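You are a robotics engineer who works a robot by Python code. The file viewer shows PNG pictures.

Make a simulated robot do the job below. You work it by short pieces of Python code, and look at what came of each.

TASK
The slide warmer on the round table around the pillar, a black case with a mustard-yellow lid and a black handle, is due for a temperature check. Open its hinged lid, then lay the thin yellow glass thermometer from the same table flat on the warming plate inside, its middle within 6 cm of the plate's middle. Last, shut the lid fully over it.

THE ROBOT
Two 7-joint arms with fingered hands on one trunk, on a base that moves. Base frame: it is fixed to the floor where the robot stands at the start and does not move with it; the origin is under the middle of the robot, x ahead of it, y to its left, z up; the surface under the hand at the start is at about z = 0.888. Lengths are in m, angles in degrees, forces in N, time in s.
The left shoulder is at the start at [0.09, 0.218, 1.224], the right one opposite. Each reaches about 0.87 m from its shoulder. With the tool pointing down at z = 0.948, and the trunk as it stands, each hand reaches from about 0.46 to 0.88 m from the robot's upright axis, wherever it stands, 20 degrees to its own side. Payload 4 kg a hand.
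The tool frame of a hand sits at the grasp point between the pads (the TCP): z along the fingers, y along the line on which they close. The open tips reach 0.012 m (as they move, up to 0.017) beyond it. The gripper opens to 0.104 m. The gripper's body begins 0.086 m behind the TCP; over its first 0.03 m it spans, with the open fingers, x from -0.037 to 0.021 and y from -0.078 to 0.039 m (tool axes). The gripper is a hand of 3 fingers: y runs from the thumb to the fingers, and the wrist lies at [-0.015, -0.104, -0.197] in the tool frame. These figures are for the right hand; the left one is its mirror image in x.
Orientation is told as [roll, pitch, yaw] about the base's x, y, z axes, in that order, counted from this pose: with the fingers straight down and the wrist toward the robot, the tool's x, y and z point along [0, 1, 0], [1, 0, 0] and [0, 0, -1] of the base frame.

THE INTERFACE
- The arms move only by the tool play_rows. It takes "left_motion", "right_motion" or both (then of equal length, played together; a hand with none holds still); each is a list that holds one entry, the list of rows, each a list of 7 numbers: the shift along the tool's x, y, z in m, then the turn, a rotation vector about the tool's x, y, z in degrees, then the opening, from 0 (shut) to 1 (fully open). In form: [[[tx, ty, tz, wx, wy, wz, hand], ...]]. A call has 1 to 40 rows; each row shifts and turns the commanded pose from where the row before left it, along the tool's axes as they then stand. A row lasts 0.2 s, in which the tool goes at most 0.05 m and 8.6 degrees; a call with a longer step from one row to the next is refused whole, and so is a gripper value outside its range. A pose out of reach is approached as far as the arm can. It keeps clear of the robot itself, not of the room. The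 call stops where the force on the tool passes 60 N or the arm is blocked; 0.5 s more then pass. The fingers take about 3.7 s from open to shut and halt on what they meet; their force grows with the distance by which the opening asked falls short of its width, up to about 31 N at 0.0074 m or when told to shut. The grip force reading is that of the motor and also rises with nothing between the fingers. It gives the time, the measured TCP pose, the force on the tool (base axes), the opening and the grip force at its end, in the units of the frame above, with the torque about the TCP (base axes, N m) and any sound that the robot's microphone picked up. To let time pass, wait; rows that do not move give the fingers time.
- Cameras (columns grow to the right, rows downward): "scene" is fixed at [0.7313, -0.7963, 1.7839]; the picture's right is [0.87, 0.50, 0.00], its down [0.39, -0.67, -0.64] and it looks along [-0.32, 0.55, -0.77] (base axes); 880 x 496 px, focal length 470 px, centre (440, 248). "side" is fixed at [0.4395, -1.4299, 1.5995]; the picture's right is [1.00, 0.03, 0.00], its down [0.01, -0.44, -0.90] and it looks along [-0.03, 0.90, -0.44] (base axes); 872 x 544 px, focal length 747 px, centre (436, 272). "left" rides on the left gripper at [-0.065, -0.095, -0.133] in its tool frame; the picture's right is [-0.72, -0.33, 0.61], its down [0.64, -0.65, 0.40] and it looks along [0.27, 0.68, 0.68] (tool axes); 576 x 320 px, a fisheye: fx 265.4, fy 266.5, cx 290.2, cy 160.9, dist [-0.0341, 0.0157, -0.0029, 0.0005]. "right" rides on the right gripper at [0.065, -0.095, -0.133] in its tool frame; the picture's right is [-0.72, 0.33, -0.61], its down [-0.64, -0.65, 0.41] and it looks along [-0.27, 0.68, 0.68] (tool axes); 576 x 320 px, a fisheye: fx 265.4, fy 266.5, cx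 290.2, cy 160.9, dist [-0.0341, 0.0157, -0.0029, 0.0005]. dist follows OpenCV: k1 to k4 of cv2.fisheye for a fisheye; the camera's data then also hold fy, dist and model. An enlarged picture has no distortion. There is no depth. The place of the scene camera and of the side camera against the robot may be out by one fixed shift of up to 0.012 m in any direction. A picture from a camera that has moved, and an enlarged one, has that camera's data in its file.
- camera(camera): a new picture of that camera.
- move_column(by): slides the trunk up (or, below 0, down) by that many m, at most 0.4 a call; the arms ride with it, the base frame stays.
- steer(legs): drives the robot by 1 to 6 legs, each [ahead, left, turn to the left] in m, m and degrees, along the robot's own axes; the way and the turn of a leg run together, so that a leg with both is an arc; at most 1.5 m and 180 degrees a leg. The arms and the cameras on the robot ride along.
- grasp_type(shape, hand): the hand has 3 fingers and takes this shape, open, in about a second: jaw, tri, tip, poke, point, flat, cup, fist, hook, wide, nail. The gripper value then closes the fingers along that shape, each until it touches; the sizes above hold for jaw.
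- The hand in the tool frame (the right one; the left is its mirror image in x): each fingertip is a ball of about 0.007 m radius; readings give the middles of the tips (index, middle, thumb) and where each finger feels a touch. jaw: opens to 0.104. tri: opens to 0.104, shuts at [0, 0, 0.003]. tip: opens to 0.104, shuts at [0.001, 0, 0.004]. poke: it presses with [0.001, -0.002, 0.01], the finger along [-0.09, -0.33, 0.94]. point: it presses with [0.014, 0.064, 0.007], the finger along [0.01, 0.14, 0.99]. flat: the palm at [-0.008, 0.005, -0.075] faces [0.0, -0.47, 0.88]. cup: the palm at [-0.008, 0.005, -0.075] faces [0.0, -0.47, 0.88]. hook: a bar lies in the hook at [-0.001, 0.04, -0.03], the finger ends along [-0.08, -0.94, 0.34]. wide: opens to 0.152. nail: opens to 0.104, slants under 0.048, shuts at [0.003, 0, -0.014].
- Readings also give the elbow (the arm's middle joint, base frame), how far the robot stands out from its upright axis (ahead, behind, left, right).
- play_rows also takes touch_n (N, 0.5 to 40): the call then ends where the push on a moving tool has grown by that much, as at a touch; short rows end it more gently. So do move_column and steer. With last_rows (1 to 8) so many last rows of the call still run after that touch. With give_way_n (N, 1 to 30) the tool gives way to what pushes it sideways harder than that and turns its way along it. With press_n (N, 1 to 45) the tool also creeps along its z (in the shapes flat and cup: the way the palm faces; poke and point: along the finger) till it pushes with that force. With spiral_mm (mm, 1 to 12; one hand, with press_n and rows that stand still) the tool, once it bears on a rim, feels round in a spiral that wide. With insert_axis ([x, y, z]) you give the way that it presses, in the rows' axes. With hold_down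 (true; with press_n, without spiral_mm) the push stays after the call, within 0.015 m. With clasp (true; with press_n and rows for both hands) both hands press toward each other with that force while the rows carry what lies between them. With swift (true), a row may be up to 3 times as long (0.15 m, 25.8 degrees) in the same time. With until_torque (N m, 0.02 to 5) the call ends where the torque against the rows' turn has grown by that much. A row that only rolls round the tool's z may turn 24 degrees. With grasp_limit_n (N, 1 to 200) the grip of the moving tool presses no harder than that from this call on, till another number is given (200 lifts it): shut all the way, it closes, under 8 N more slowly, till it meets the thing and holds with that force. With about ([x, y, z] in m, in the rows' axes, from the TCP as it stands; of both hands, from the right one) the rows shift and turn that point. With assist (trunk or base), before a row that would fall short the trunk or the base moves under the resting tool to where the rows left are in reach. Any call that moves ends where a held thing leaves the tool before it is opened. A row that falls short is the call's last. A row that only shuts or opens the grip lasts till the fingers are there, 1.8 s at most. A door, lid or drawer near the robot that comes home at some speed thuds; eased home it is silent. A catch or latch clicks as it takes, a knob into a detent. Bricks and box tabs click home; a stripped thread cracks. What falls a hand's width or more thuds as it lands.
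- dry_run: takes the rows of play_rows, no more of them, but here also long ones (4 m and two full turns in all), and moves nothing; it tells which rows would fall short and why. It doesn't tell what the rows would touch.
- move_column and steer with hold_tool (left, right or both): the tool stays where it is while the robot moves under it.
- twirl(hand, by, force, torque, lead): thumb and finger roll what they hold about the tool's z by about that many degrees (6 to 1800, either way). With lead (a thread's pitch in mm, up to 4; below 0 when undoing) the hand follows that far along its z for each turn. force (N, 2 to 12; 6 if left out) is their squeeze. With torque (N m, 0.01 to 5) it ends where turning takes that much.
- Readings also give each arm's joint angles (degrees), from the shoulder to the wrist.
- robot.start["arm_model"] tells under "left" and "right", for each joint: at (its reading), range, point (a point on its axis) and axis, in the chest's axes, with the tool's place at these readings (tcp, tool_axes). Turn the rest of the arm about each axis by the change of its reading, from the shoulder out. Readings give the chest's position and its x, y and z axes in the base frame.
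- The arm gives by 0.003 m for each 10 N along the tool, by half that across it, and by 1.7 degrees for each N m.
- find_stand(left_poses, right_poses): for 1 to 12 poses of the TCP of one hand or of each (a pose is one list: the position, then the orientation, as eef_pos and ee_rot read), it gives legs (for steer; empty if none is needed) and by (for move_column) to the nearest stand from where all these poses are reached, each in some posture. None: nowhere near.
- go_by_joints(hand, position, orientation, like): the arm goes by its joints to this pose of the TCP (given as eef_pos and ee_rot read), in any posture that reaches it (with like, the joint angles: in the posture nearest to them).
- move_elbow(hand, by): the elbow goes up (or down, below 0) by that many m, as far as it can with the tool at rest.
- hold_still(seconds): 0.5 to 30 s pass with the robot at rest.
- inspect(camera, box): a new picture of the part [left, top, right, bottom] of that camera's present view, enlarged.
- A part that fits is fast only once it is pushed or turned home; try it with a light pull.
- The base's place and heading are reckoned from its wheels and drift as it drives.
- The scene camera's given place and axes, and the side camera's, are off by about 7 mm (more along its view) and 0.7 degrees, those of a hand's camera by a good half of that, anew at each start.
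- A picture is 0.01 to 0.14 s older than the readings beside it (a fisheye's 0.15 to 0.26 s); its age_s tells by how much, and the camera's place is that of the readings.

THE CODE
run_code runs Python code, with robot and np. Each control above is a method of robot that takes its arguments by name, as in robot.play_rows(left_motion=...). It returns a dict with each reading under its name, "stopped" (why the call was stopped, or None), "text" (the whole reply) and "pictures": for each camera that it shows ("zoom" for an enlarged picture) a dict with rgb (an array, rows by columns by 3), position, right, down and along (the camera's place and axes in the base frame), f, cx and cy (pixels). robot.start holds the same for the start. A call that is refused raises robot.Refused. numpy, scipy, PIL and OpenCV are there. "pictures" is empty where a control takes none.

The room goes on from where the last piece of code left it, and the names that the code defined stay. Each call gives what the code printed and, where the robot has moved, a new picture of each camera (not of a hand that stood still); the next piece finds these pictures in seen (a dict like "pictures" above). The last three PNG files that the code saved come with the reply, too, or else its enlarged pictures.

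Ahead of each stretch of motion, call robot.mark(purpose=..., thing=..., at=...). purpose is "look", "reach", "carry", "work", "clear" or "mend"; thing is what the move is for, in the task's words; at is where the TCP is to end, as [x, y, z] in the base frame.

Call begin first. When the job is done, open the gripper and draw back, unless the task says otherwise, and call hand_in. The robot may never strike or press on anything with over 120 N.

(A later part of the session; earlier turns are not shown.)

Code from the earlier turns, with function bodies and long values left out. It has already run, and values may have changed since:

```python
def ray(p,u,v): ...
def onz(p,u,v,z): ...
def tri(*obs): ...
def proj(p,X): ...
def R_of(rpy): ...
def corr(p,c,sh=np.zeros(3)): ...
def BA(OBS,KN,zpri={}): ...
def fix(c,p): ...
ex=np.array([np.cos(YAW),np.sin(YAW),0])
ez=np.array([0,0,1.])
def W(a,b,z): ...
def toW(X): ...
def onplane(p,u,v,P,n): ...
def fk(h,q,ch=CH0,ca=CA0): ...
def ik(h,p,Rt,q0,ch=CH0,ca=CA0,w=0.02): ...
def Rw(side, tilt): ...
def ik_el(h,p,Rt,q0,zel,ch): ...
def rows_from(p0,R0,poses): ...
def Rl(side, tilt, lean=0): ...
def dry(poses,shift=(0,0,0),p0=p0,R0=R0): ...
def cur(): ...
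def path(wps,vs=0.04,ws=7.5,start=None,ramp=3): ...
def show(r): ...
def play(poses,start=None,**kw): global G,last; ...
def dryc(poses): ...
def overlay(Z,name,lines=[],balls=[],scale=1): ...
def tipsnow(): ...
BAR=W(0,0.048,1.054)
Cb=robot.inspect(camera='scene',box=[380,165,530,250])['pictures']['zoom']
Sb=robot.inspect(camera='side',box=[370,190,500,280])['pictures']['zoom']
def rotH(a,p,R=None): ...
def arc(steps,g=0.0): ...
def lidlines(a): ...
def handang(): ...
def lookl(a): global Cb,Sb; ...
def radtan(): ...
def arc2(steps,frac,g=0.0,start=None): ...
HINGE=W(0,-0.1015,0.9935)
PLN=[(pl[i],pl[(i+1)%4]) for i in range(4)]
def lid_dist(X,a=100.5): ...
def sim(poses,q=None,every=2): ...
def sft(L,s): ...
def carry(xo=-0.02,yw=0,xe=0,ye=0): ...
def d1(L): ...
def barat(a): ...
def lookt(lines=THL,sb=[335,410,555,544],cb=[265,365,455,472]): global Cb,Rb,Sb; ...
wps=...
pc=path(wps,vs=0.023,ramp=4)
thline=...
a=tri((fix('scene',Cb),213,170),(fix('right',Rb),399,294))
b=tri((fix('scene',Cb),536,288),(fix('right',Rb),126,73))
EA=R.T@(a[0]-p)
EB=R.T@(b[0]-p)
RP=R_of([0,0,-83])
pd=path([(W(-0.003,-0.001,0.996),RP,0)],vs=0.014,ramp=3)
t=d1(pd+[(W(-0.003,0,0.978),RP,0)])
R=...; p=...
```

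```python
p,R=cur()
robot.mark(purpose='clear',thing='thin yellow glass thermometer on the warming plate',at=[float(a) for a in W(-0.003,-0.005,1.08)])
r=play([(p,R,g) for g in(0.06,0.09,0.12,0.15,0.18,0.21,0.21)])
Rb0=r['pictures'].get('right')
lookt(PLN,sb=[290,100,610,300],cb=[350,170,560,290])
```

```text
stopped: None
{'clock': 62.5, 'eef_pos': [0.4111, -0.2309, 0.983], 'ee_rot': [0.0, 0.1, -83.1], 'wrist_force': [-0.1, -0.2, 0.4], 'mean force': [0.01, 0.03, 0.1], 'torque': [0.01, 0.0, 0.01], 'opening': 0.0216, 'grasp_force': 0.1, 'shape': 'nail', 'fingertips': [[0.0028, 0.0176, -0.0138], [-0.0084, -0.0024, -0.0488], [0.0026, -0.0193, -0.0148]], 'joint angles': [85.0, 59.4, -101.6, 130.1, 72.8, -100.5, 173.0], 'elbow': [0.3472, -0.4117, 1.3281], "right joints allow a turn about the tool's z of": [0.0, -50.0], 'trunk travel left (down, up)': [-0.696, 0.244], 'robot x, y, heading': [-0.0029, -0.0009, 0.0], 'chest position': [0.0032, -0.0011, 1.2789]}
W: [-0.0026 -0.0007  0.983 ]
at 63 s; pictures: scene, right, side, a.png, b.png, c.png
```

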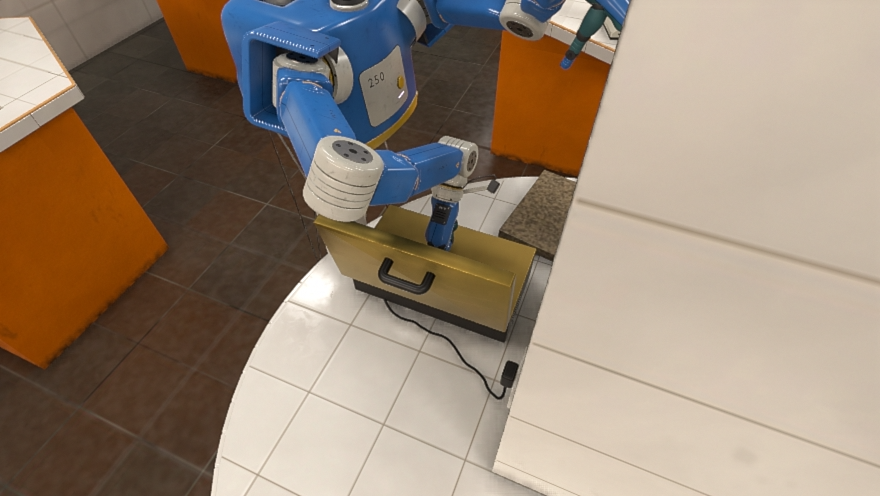

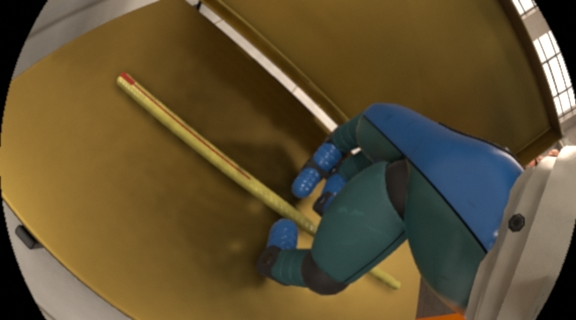

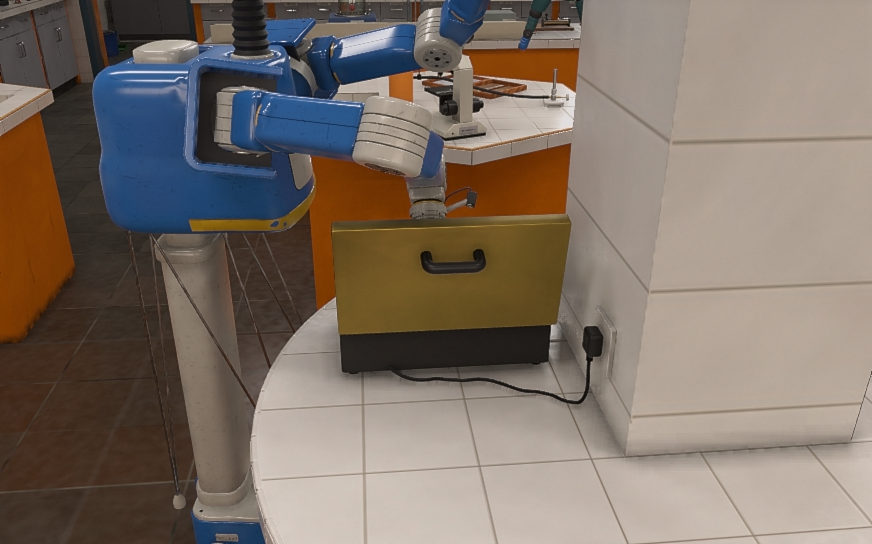

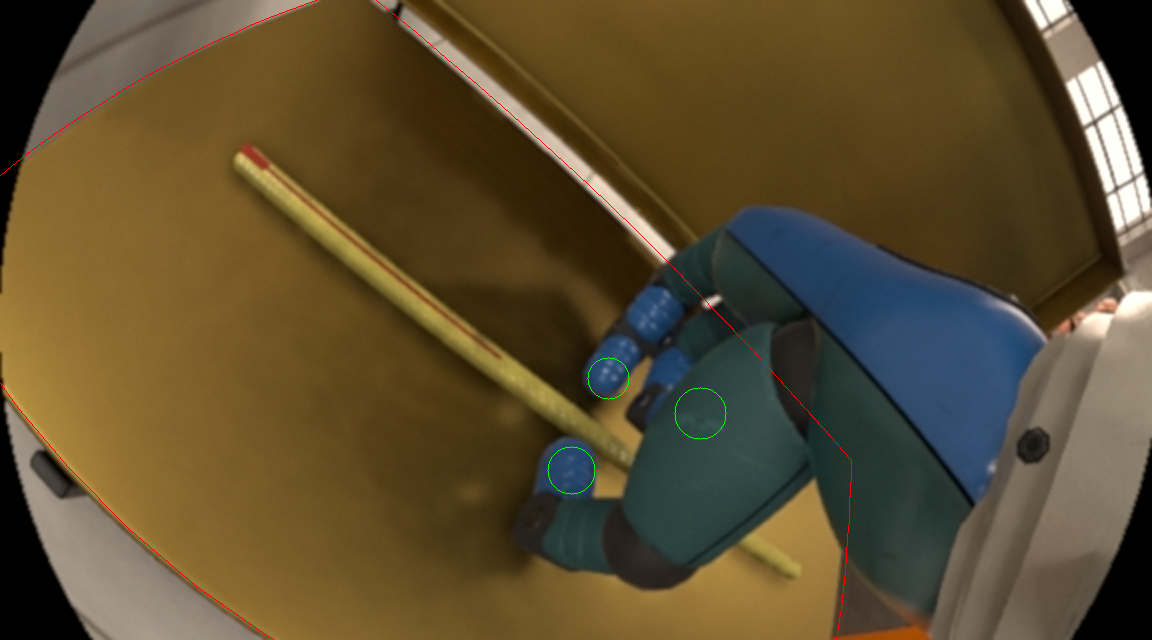

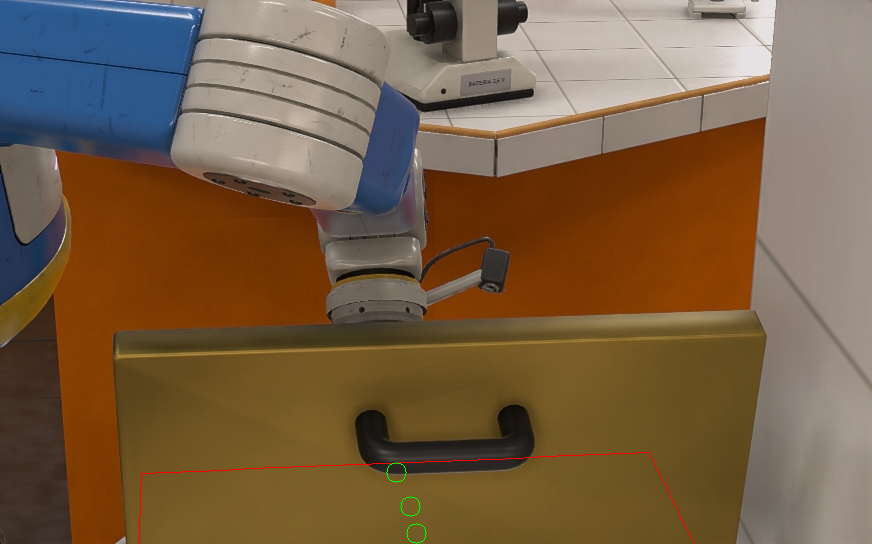

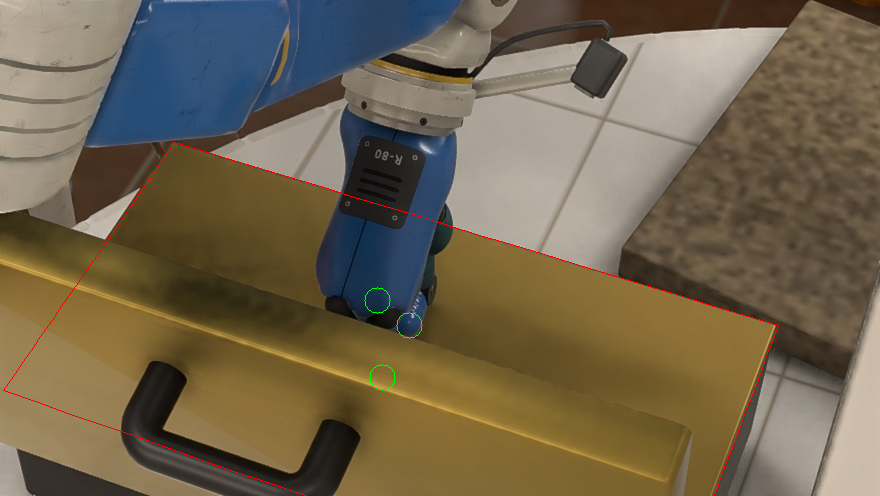

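```python
Rf=fix('right',Rb);print(toW(onz(Rf,119,76,0.9945)),toW(onz(Rf,399.5,287,0.9945)))
p,R=cur()
pu=path([(p+[0,0,0.025],R,0.22),(W(-0.003,-0.015,1.15),R,0.9)],vs=0.02,ramp=3)
t=d1(pu);print(len(pu),t)
if t.startswith('every'):
    r=play(pu)
    robot.mark(purpose='reach',thing='black handle of the slide warmer lid',at=[float(a) for a in barat(100.5)])
    last=robot.grasp_type(shape='jaw',hand='right');G=1.0;show(last)
    def toh(t1,ln):
        Rg=Rl(-1,t1,ln);pg=barat(100.5)+Rg@np.array([0.002,0,0.006])
        return [(W(0,-0.06,1.225),Rl(-1,8,0),0.75),(W(0,-0.16,1.245),Rl(-1,30,ln/2),0.45),(W(0,-0.245,1.19),Rl(-1,65,ln),0.4),(pg-0.05*Rg[:,2],Rg,0.4)],pg,Rg
    for t1,t0,ln in [(100,0,0),(95,0,0),(90,0,0),(85,0,0),(100,5,5),(100,10,10),(95,10,5),(90,10,0),(105,15,15),(100,15,12)]:
        wp,pg,Rg=toh(t1,ln)
        print(t1,t0,ln,d1(wp+[(pg,Rg,0)]+[(barat(a),Rl(-1,t0+(t1-t0)*a/100,ln),0) for a in list(range(90,-1,-10))+[-2]]))
    Lb=robot.inspect(camera='left',box=[420,160,576,320])['pictures']['zoom']
```

```text
[0.1315 0.0083 0.9945] [-0.1289 -0.0046  0.9945]
12 every row is in reach
stopped: None
{'clock': 65.3, 'eef_pos': [0.4122, -0.2455, 1.1513], 'ee_rot': [0.0, 0.1, -83.1], 'wrist_force': [-0.4, 0.8, 0.6], 'torque': [-0.03, 0.01, -0.03], 'opening': 0.0951, 'grasp_force': 0.1, 'shape': 'nail', 'fingertips': [[-0.0005, 0.0527, 0.0044], [-0.0084, -0.0024, -0.0488], [0.0, -0.055, 0.003]], 'joint angles': [115.8, 72.1, -105.0, 134.2, 96.1, -102.6, 159.9], 'elbow': [0.2818, -0.4295, 1.4608], "right joints allow a turn about the tool's z of": [40.0, -30.0], 'trunk travel left (down, up)': [-0.696, 0.244], 'robot x, y, heading': [-0.0029, -0.0009, 0.0], 'chest position': [0.0029, -0.001, 1.279]}
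W: [-0.0034 -0.0153  1.1513]
stopped: None
{'clock': 66.2, 'eef_pos': [0.4123, -0.2457, 1.151], 'ee_rot': [0.0, 0.1, -83.1], 'wrist_force': [-0.8, 0.0, 0.5], 'torque': [-0.03, 0.0, -0.03], 'opening': 0.1007, 'grasp_force': 0.1, 'shape': 'jaw', 'fingertips': [[0.0051, 0.0537, 0.0035], [-0.0103, 0.0554, 0.004], [-0.0005, -0.0588, 0.0022]], 'joint angles': [115.7, 72.1, -105.0, 134.2, 96.1, -102.6, 159.9], 'elbow': [0.2818, -0.4295, 1.4608], 'trunk travel left (down, up)': [-0.696, 0.244], 'robot x, y, heading': [-0.0029, -0.0009, 0.0], 'chest position': [0.003, -0.0012, 1.279]}
W: [-0.0033 -0.0155  1.151 ]
100 0 0 right hand would fall short: row 15, 16 (row 15: joint 6, 7 at its end (1 is at the shoulder); short by 0.006 m and 2.0 degrees; another posture of th
95 0 0 right hand would fall short: row 15, 16 (row 15: joint 6, 7 at its end (1 is at the shoulder); short by 0.006 m and 2.0 degrees; another posture of th
90 0 0 every row is in reach
85 0 0 every row is in reach
100 5 5 right hand would fall short: row 15, 16 (row 15: joint 6, 7 at its end (1 is at the shoulder); short by 0.007 m and 2.0 degrees; another posture of th
100 10 10 right hand would fall short: row 15, 16 (row 15: joint 6, 7 at its end (1 is at the shoulder); short by 0.007 m and 2.0 degrees; another posture of th
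95 10 5 every row is in reach
90 10 0 every row is in reach
105 15 15 right hand would fall short: row 15, 16 (row 15: joint 4, 6, 7 at its end (1 is at the shoulder); short by 0.004 m and 1.0 degrees; another posture of
100 15 12 right hand would fall short: row 16 (row 16: joint 6, 7 at its end (1 is at the shoulder); short by 0.003 m and 1.0 degrees; another posture of the ar
at 66 s; pictures: scene, right, side, 169_zoom.png
```

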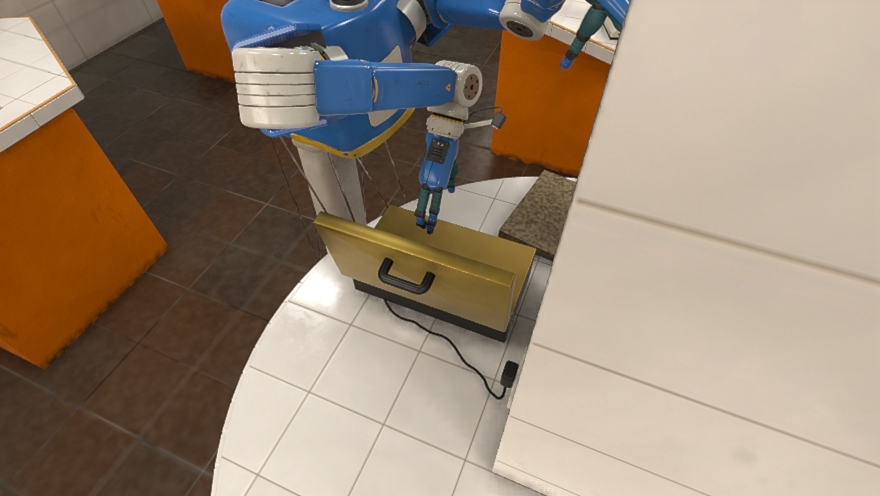

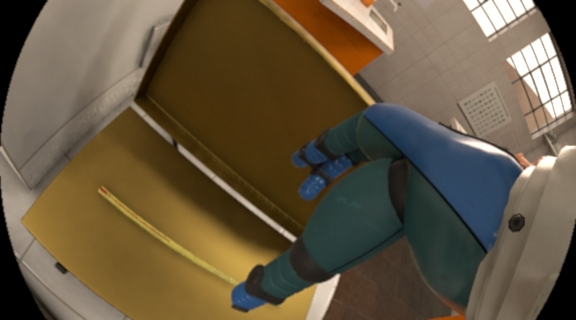

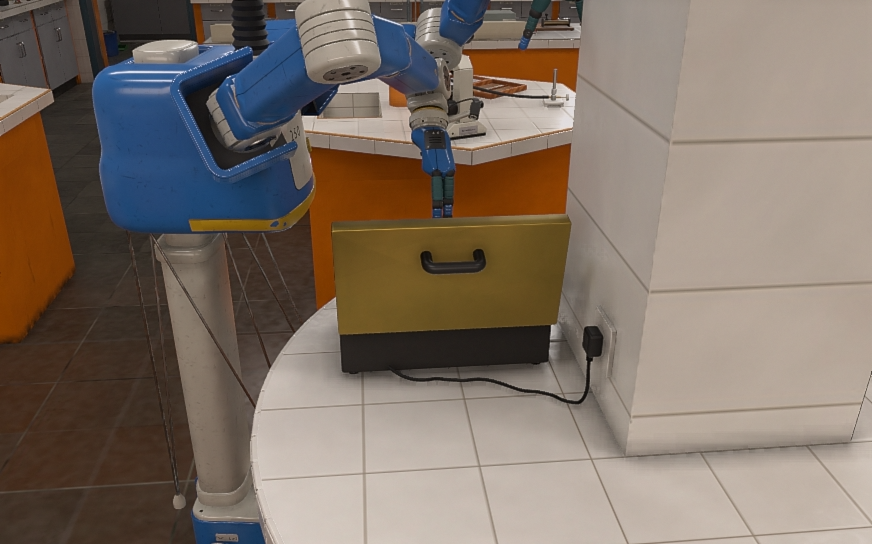

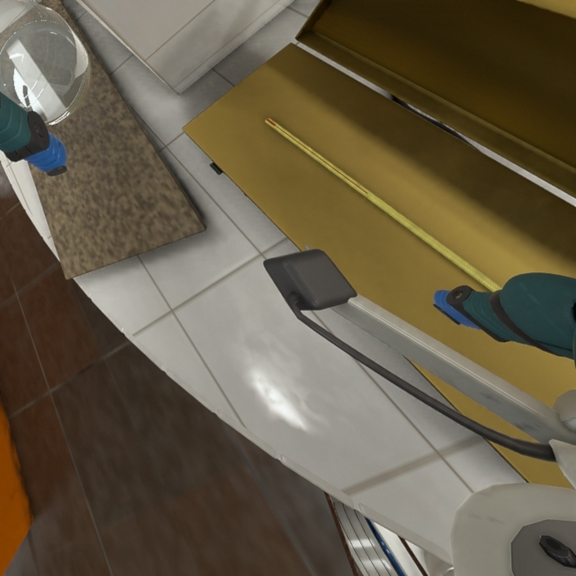

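```python
T1,TC,LN2=90,8,0
wp,pg,Rg=toh(T1,LN2)
wp[0]=(W(0,-0.05,1.235),Rl(-1,8,0),0.75);wp[1]=(W(0,-0.17,1.25),Rl(-1,32,0),0.45);wp[2]=(W(0,-0.25,1.19),Rl(-1,66,0),0.4)
ph=path(wp,vs=0.03)
def handpts(p,R,g):
    w=g*0.052+0.015
    return [p+R@np.array(v) for v in [(0,w,0.015),(0,-w,0.015),(0,w+0.02,-0.04),(0,-w-0.015,-0.04),(0,-0.078,-0.09),(0,0.04,-0.09),(0.065,-0.095,-0.133)]]
print([round(min(lid_dist(x) for x in handpts(*a)),3) for a in ph])
t=d1(ph+[(pg,Rg,0)]+[(barat(a),Rl(-1,TC+(T1-TC)*a/100,LN2),0) for a in list(range(90,-1,-10))+[-2]]);print(len(ph),t)
if t.startswith('every') and min(min(lid_dist(x) for x in handpts(*a)) for a in ph)>0.014:
    r=play(ph)
    lookt(lidlines(100.5),sb=[330,170,590,332],cb=[300,200,530,330])
```

```text
[np.float64(0.034), np.float64(0.037), np.float64(0.048), np.float64(0.045), np.float64(0.036), np.float64(0.024), np.float64(0.027), np.float64(0.034), np.float64(0.047), np.float64(0.059), np.float64(0.065), np.float64(0.061), np.float64(0.056), np.float64(0.047), np.float64(0.041), np.float64(0.035), np.float64(0.033), np.float64(0.033)]
18 every row is in reach
stopped: None
{'clock': 70.4, 'eef_pos': [0.4459, -0.4602, 1.1294], 'ee_rot': [-25.6, 89.8, -108.0], 'wrist_force': [-0.3, -0.3, 0.2], 'torque': [0.05, 0.01, 0.02], 'opening': 0.0417, 'grasp_force': 0.0, 'shape': 'jaw', 'fingertips': [[0.0061, 0.0281, 0.0053], [-0.0104, 0.0275, 0.0043], [-0.0004, -0.0287, 0.003]], 'joint angles': [77.7, 94.1, -109.2, 66.3, 163.6, -95.7, 53.2], 'elbow': [0.1857, -0.5224, 1.3561], "right joints allow a turn about the tool's z of": [30.0, -10.0], 'trunk travel left (down, up)': [-0.696, 0.244], 'robot x, y, heading': [-0.0029, -0.0009, 0.0], 'chest position': [0.0028, -0.0027, 1.2802]}
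W: [ 0.0024 -0.2326  1.1294]
at 70 s; pictures: scene, right, side, a.png, b.png, c.png
```

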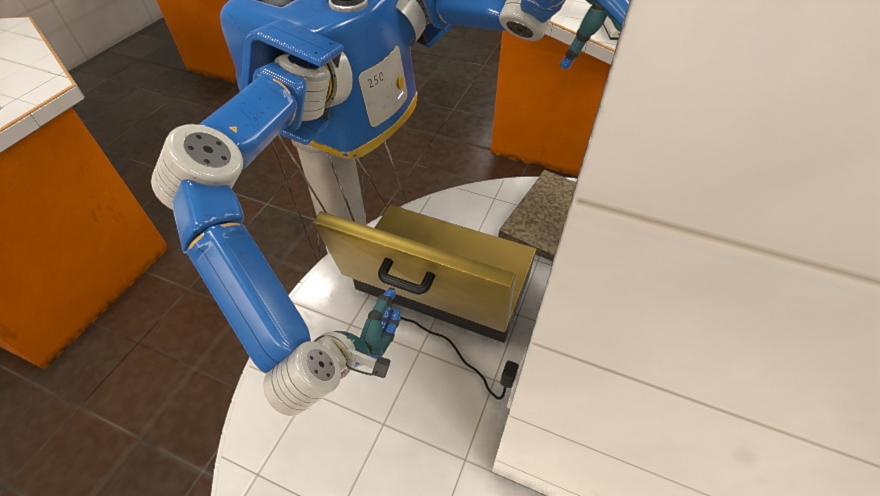

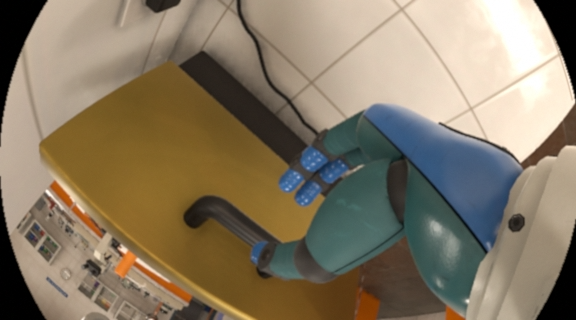

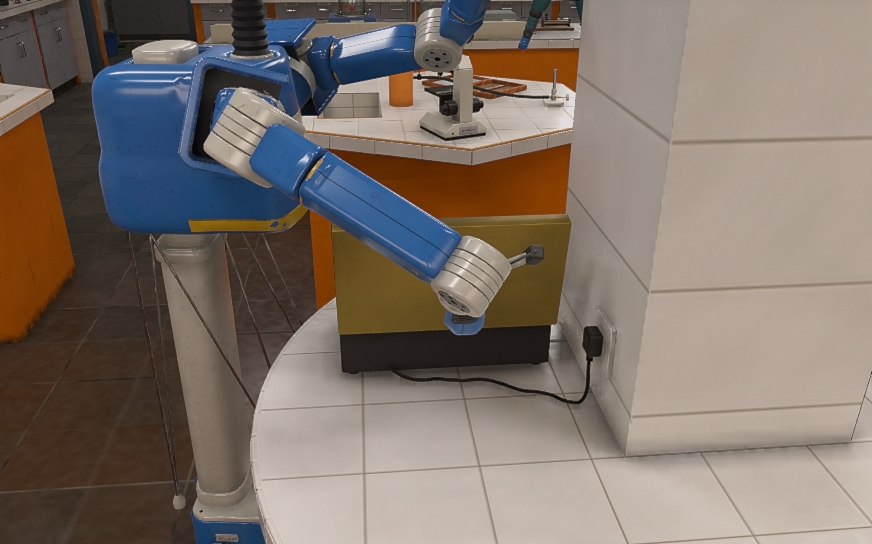

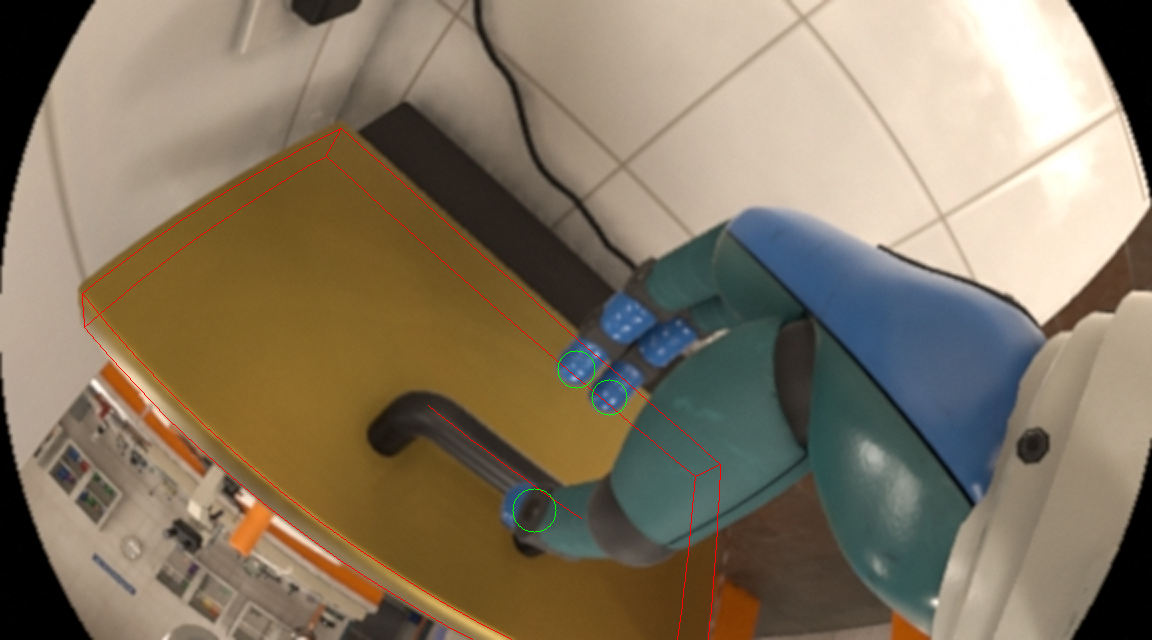

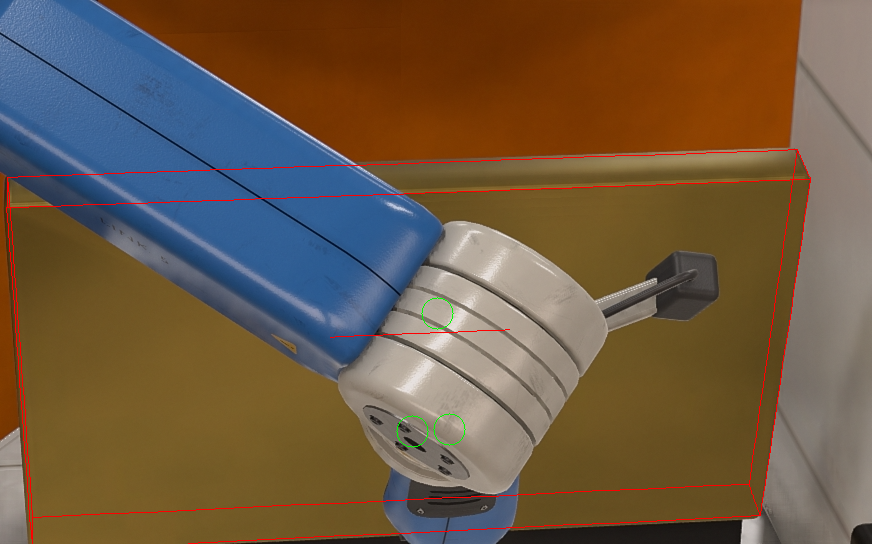

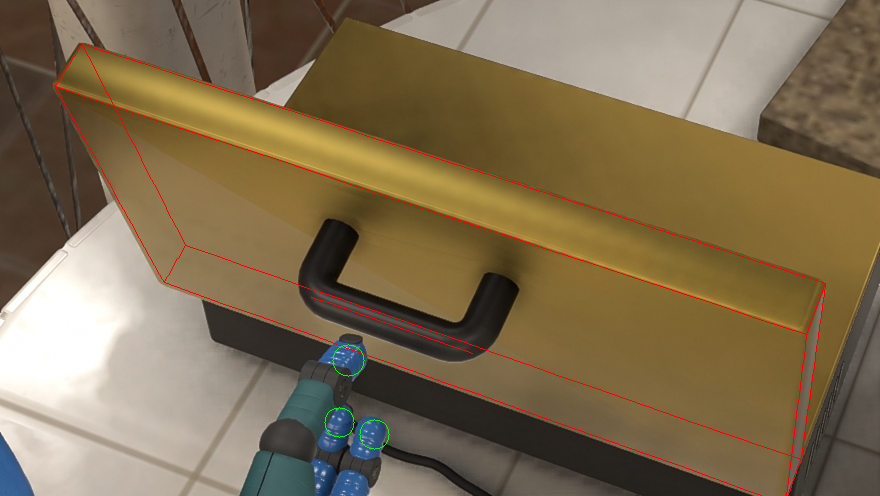

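```python
pg=barat(100.5)+Rg@np.array([0.002,0,0.008])
r=play(path([(pg,Rg,0.40)],vs=0.012,ramp=2),touch_n=6)
if not r['stopped']:
    p,R=cur()
    r=play([(p,R,0.0)]*3,grasp_limit_n=16)
    radtan()
lookt(lidlines(100.5),sb=[330,170,590,332],cb=[300,200,530,330])
```

```text
stopped: None
{'clock': 73.0, 'eef_pos': [0.4388, -0.4088, 1.128], 'ee_rot': [-22.9, 89.7, -105.4], 'wrist_force': [-0.6, -0.1, 0.5], 'torque': [0.0, 0.02, 0.05], 'opening': 0.0417, 'grasp_force': 0.0, 'shape': 'jaw', 'fingertips': [[0.0061, 0.0281, 0.0053], [-0.0104, 0.0275, 0.0043], [-0.0004, -0.0287, 0.003]], 'joint angles': [79.5, 98.6, -107.2, 80.9, 161.6, -86.9, 59.4], 'elbow': [0.1639, -0.5241, 1.3702], "right joints allow a turn about the tool's z of": [40.0, -10.0], 'trunk travel left (down, up)': [-0.696, 0.244], 'robot x, y, heading': [-0.0029, -0.0009, 0.0], 'chest position': [0.0027, -0.0023, 1.2802]}
W: [ 0.0019 -0.1807  1.128 ]
stopped: None
{'clock': 75.4, 'eef_pos': [0.4394, -0.4044, 1.131], 'ee_rot': [-12.0, 89.7, -94.6], 'wrist_force': [0.8, 3.6, 3.8], 'mean force': [0.01, 1.28, 1.08], 'torque': [-0.05, -0.04, 0.0], 'opening': 0.0042, 'grasp_force': 16.0, 'shape': 'jaw', 'fingertips': [[0.0046, 0.0029, 0.0031], [-0.0114, 0.0028, 0.0018], [0.0004, -0.0098, 0.0025]], 'touch': [[0.005, 0.006, -0.0074], [-0.0107, 0.0032, -0.0038], [0.0003, -0.0088, -0.0082]], 'joint angles': [79.5, 98.7, -107.2, 81.2, 161.6, -86.8, 59.5], 'elbow': [0.1639, -0.5241, 1.3702], "right joints allow a turn about the tool's z of": [40.0, -10.0], 'trunk travel left (down, up)': [-0.696, 0.244], 'robot x, y, heading': [-0.0029, -0.0008, 0.0], 'chest position': [0.0028, -0.0016, 1.2795]}
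W: [ 0.0031 -0.1764  1.131 ]
radius 0.1566 Frad 0.3 Ftan -1.6 Fx 0.2 ang -13.6
at 75 s; pictures: scene, right, side, a.png, b.png, c.png
```

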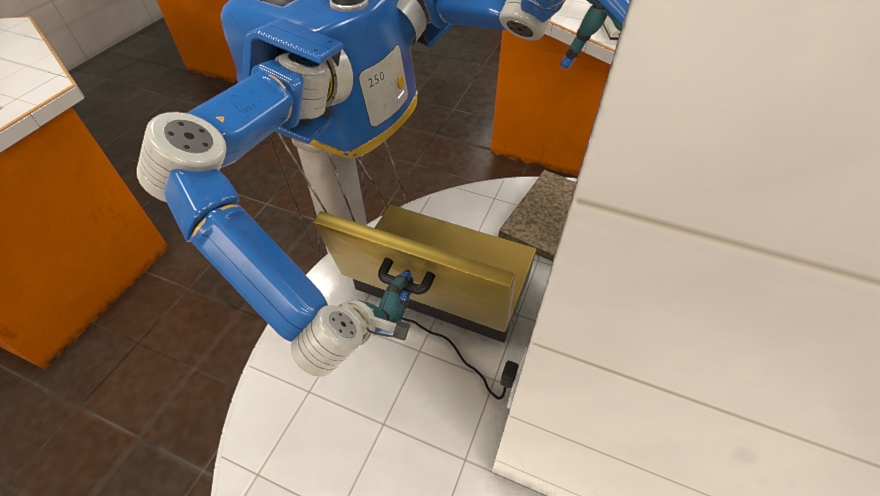

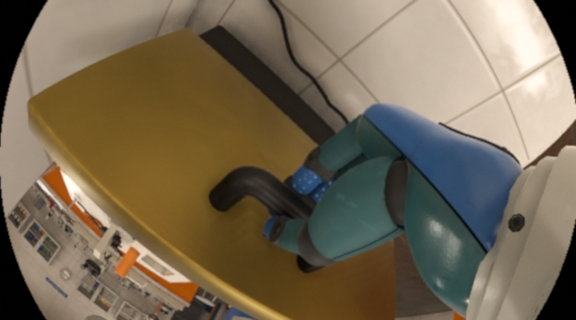

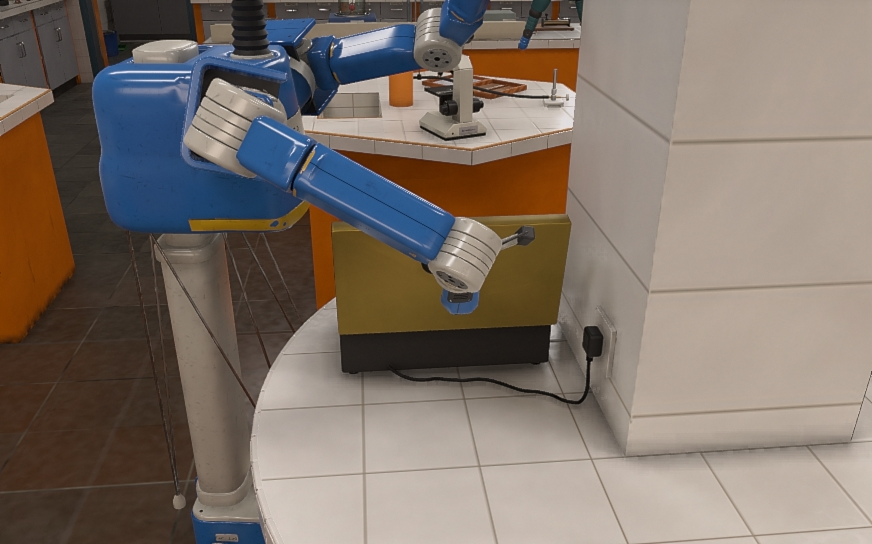

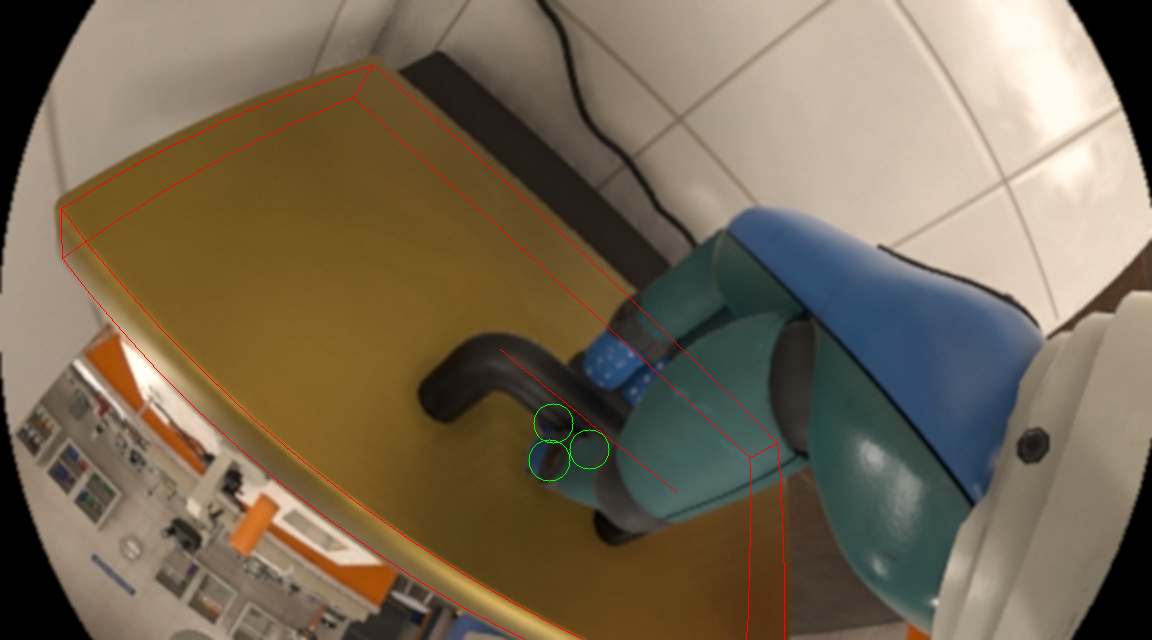

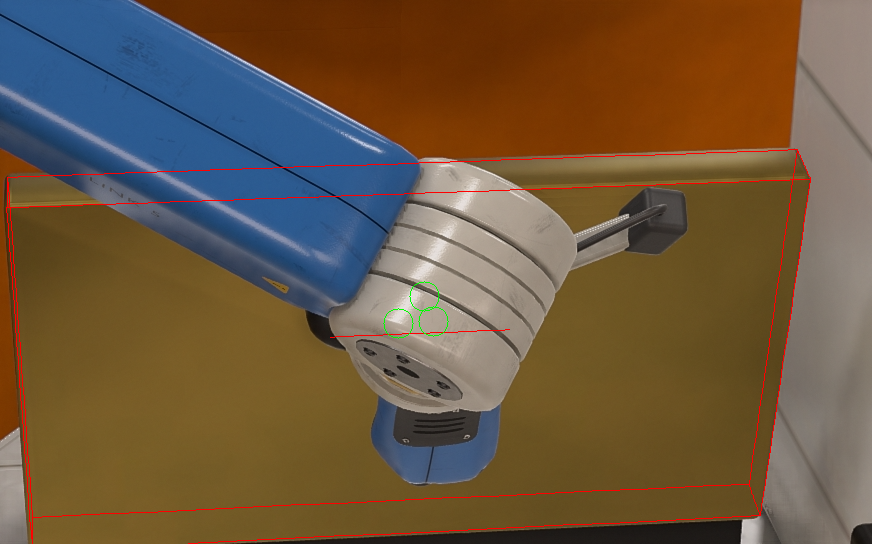

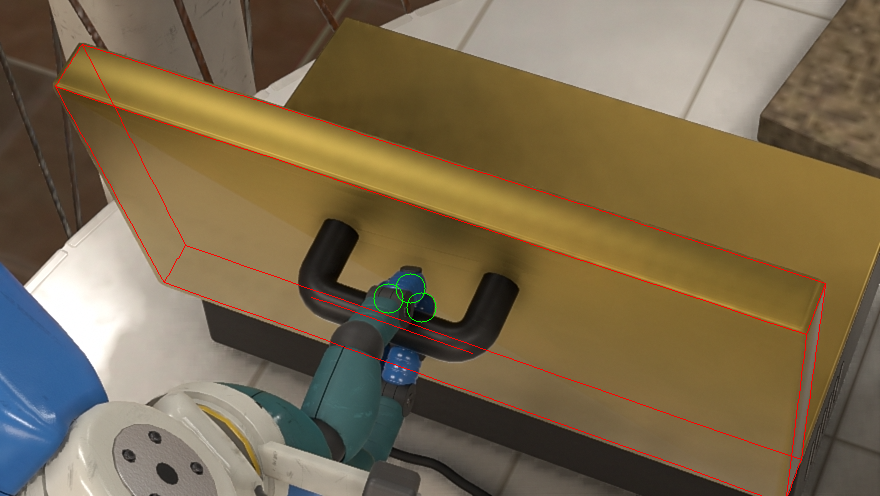

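```python
BT=np.array([0,0,-0.012]);FR=0.82
robot.mark(purpose='work',thing='hinged lid of the slide warmer: shut it',at=[float(a) for a in BAR-0.012*ez])
p,R=cur();print(toW(p+R@BT),toW(barat(100.5)))
poses=arc2([-1,-2,-3]+[-4]*11+[-3,-2],FR)
rest=arc2([-5]*9+[-2],FR,start=poses[-1][:2])
t=d1(poses+rest);print(t)
if t.startswith('every'):
    r=play(poses,start=(pg,R),touch_n=15)
    CMD=poses[-1][:2]
    radtan();lookl(45.5)
    Lb=robot.inspect(camera='left',box=[420,160,576,320])['pictures']['zoom']
```

```text
[ 0.0031 -0.1884  1.1311] [ 0.     -0.1882  1.1295]
every row is in reach
stopped: stopped in row 5 (right hand): the held thing left the tool; the commanded pose is now the measured one
{'clock': 78.1, 'eef_pos': [0.434, -0.3696, 1.1439], 'ee_rot': [-1.4, 79.2, -84.1], 'wrist_force': [-1.5, 0.5, -8.4], 'torque': [0.18, 0.12, -0.04], 'opening': 0.0014, 'grasp_force': 15.8, 'shape': 'jaw', 'fingertips': [[0.0069, 0.0053, 0.0036], [-0.0109, 0.0008, 0.0021], [0.0012, -0.0021, -0.0003]], 'touch': [[0.0088, 0.0113, -0.0201], None, [0.0007, -0.0051, -0.0222]], 'joint angles': [85.8, 104.8, -103.3, 95.8, 149.0, -79.0, 73.7], 'elbow': [0.1339, -0.5284, 1.3855], "right joints allow a turn about the tool's z of": [60.0, -40.0], 'trunk travel left (down, up)': [-0.696, 0.244], 'robot x, y, heading': [-0.0029, -0.0009, 0.0], 'chest position': [0.0037, -0.0048, 1.2802], 'stopped in row 5 (right hand)': 'the held thing left the tool; the commanded pose is now the measured one'}
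W: [ 0.0022 -0.1412  1.1439]
radius 0.1556 Frad -8.3 Ftan 1.5 Fx -1.4 ang -15.4
at 78 s; pictures: scene, right, side, b.png, c.png
```

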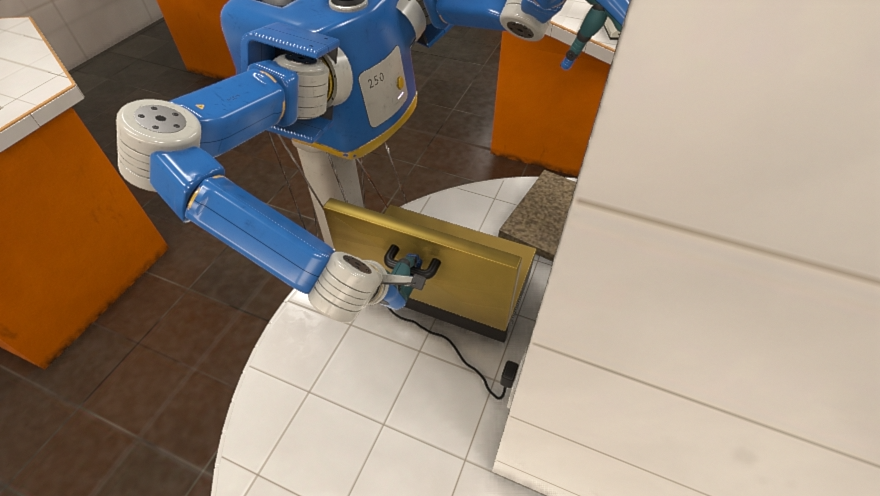

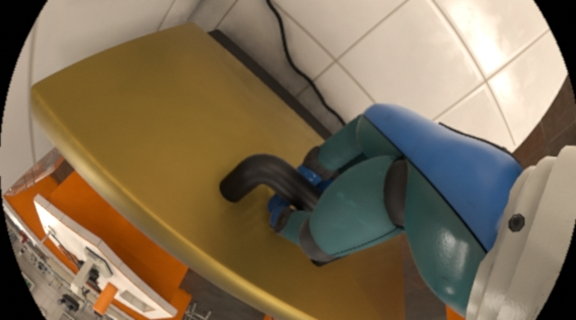

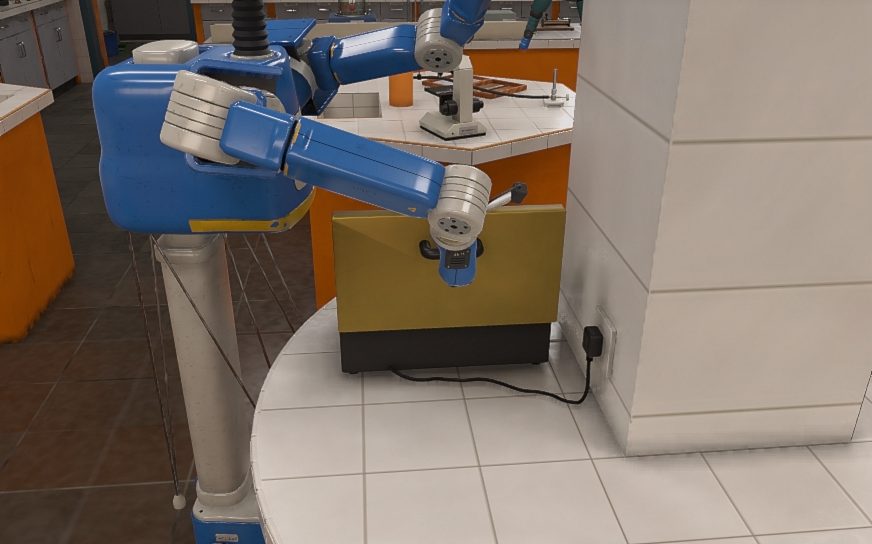

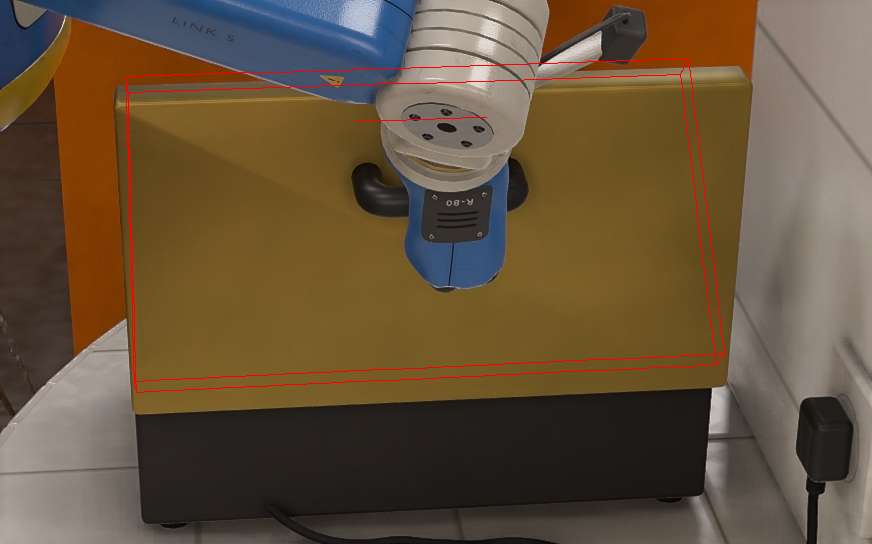

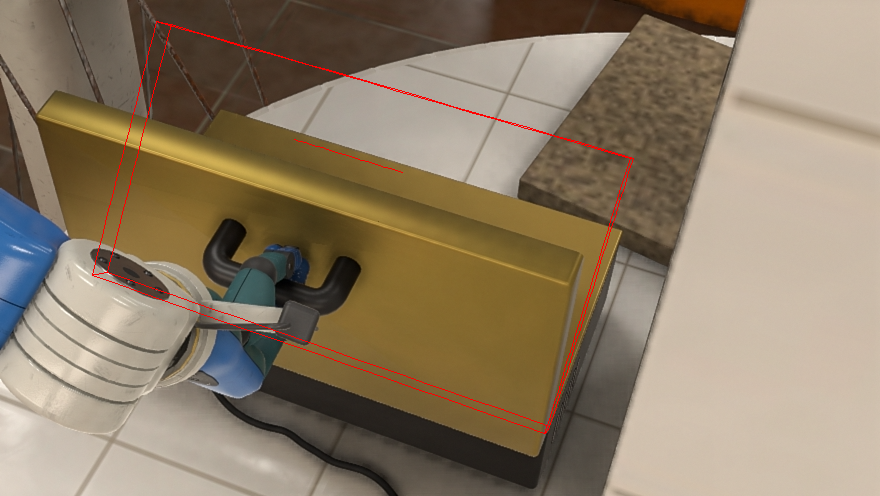

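```python
BT=np.array([0,0.003,-0.021])
def lidang():
    p,R=cur();d=toW(p+R@BT)-toW(HINGE);d0=toW(BAR)-toW(HINGE)
    return float(np.degrees(np.arctan2(d[2],d[1])-np.arctan2(d0[2],d0[1]))),float(np.hypot(d[1],d[2]))
a0,r0=lidang();print(a0,r0)
def radial(poses,dr):
    out=[]
    for i,(p,R,g) in enumerate(poses):
        d=p+R@BT-HINGE;d-=ex*(d@ex);d/=np.linalg.norm(d);out.append((p+d*dr*min(1,(i+1)/3),R,g))
    return out
FR=0.79
poses=radial(arc2([-1,-2,-3]+[-4]*10+[-3,-2],FR),-0.001)
rest=arc2([-5]*8+[-2],FR,start=poses[-1][:2])
t=d1(poses+rest);print(t)
if t.startswith('every'):
    r=play(poses,touch_n=15)
    CMD=poses[-1][:2]
    radtan();print(lidang());lookl(lidang()[0])
    Lb=robot.inspect(camera='left',box=[420,160,576,320])['pictures']['zoom'];overlay(fix('left',Lb),'a.png',[(W(0.1315,0.0083,0.9945),W(-0.1289,-0.0046,0.9945))])
```

```text
89.879938917494 0.1631893685262615
every row is in reach
stopped: None
{'clock': 84.3, 'eef_pos': [0.4184, -0.2397, 1.1216], 'ee_rot': [0.4, 38.7, -82.7], 'wrist_force': [1.5, -5.1, -7.5], 'torque': [0.12, 0.13, -0.05], 'opening': 0.0, 'grasp_force': 16.4, 'shape': 'jaw', 'fingertips': [[0.0051, 0.0071, 0.005], [-0.0104, -0.0006, 0.0007], [-0.0002, -0.0015, 0.0001]], 'touch': [[0.0068, 0.0118, -0.0189], None, [0.0004, -0.0064, -0.0195]], 'joint angles': [98.6, 94.9, -95.3, 130.9, 104.6, -76.1, 134.9], 'elbow': [0.1871, -0.5083, 1.4063], "right joints allow a turn about the tool's z of": [90.0, -80.0], 'trunk travel left (down, up)': [-0.696, 0.244], 'robot x, y, heading': [-0.0029, -0.0009, 0.0], 'chest position': [0.0043, -0.0061, 1.2805]}
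W: [ 0.0035 -0.0104  1.1216]
radius 0.1572 Frad -9.2 Ftan -0.1 Fx 0.8 ang -22.7
(40.00584818079055, 0.16144735984214797)
at 84 s; pictures: scene, right, side, b.png, c.png, a.png
```

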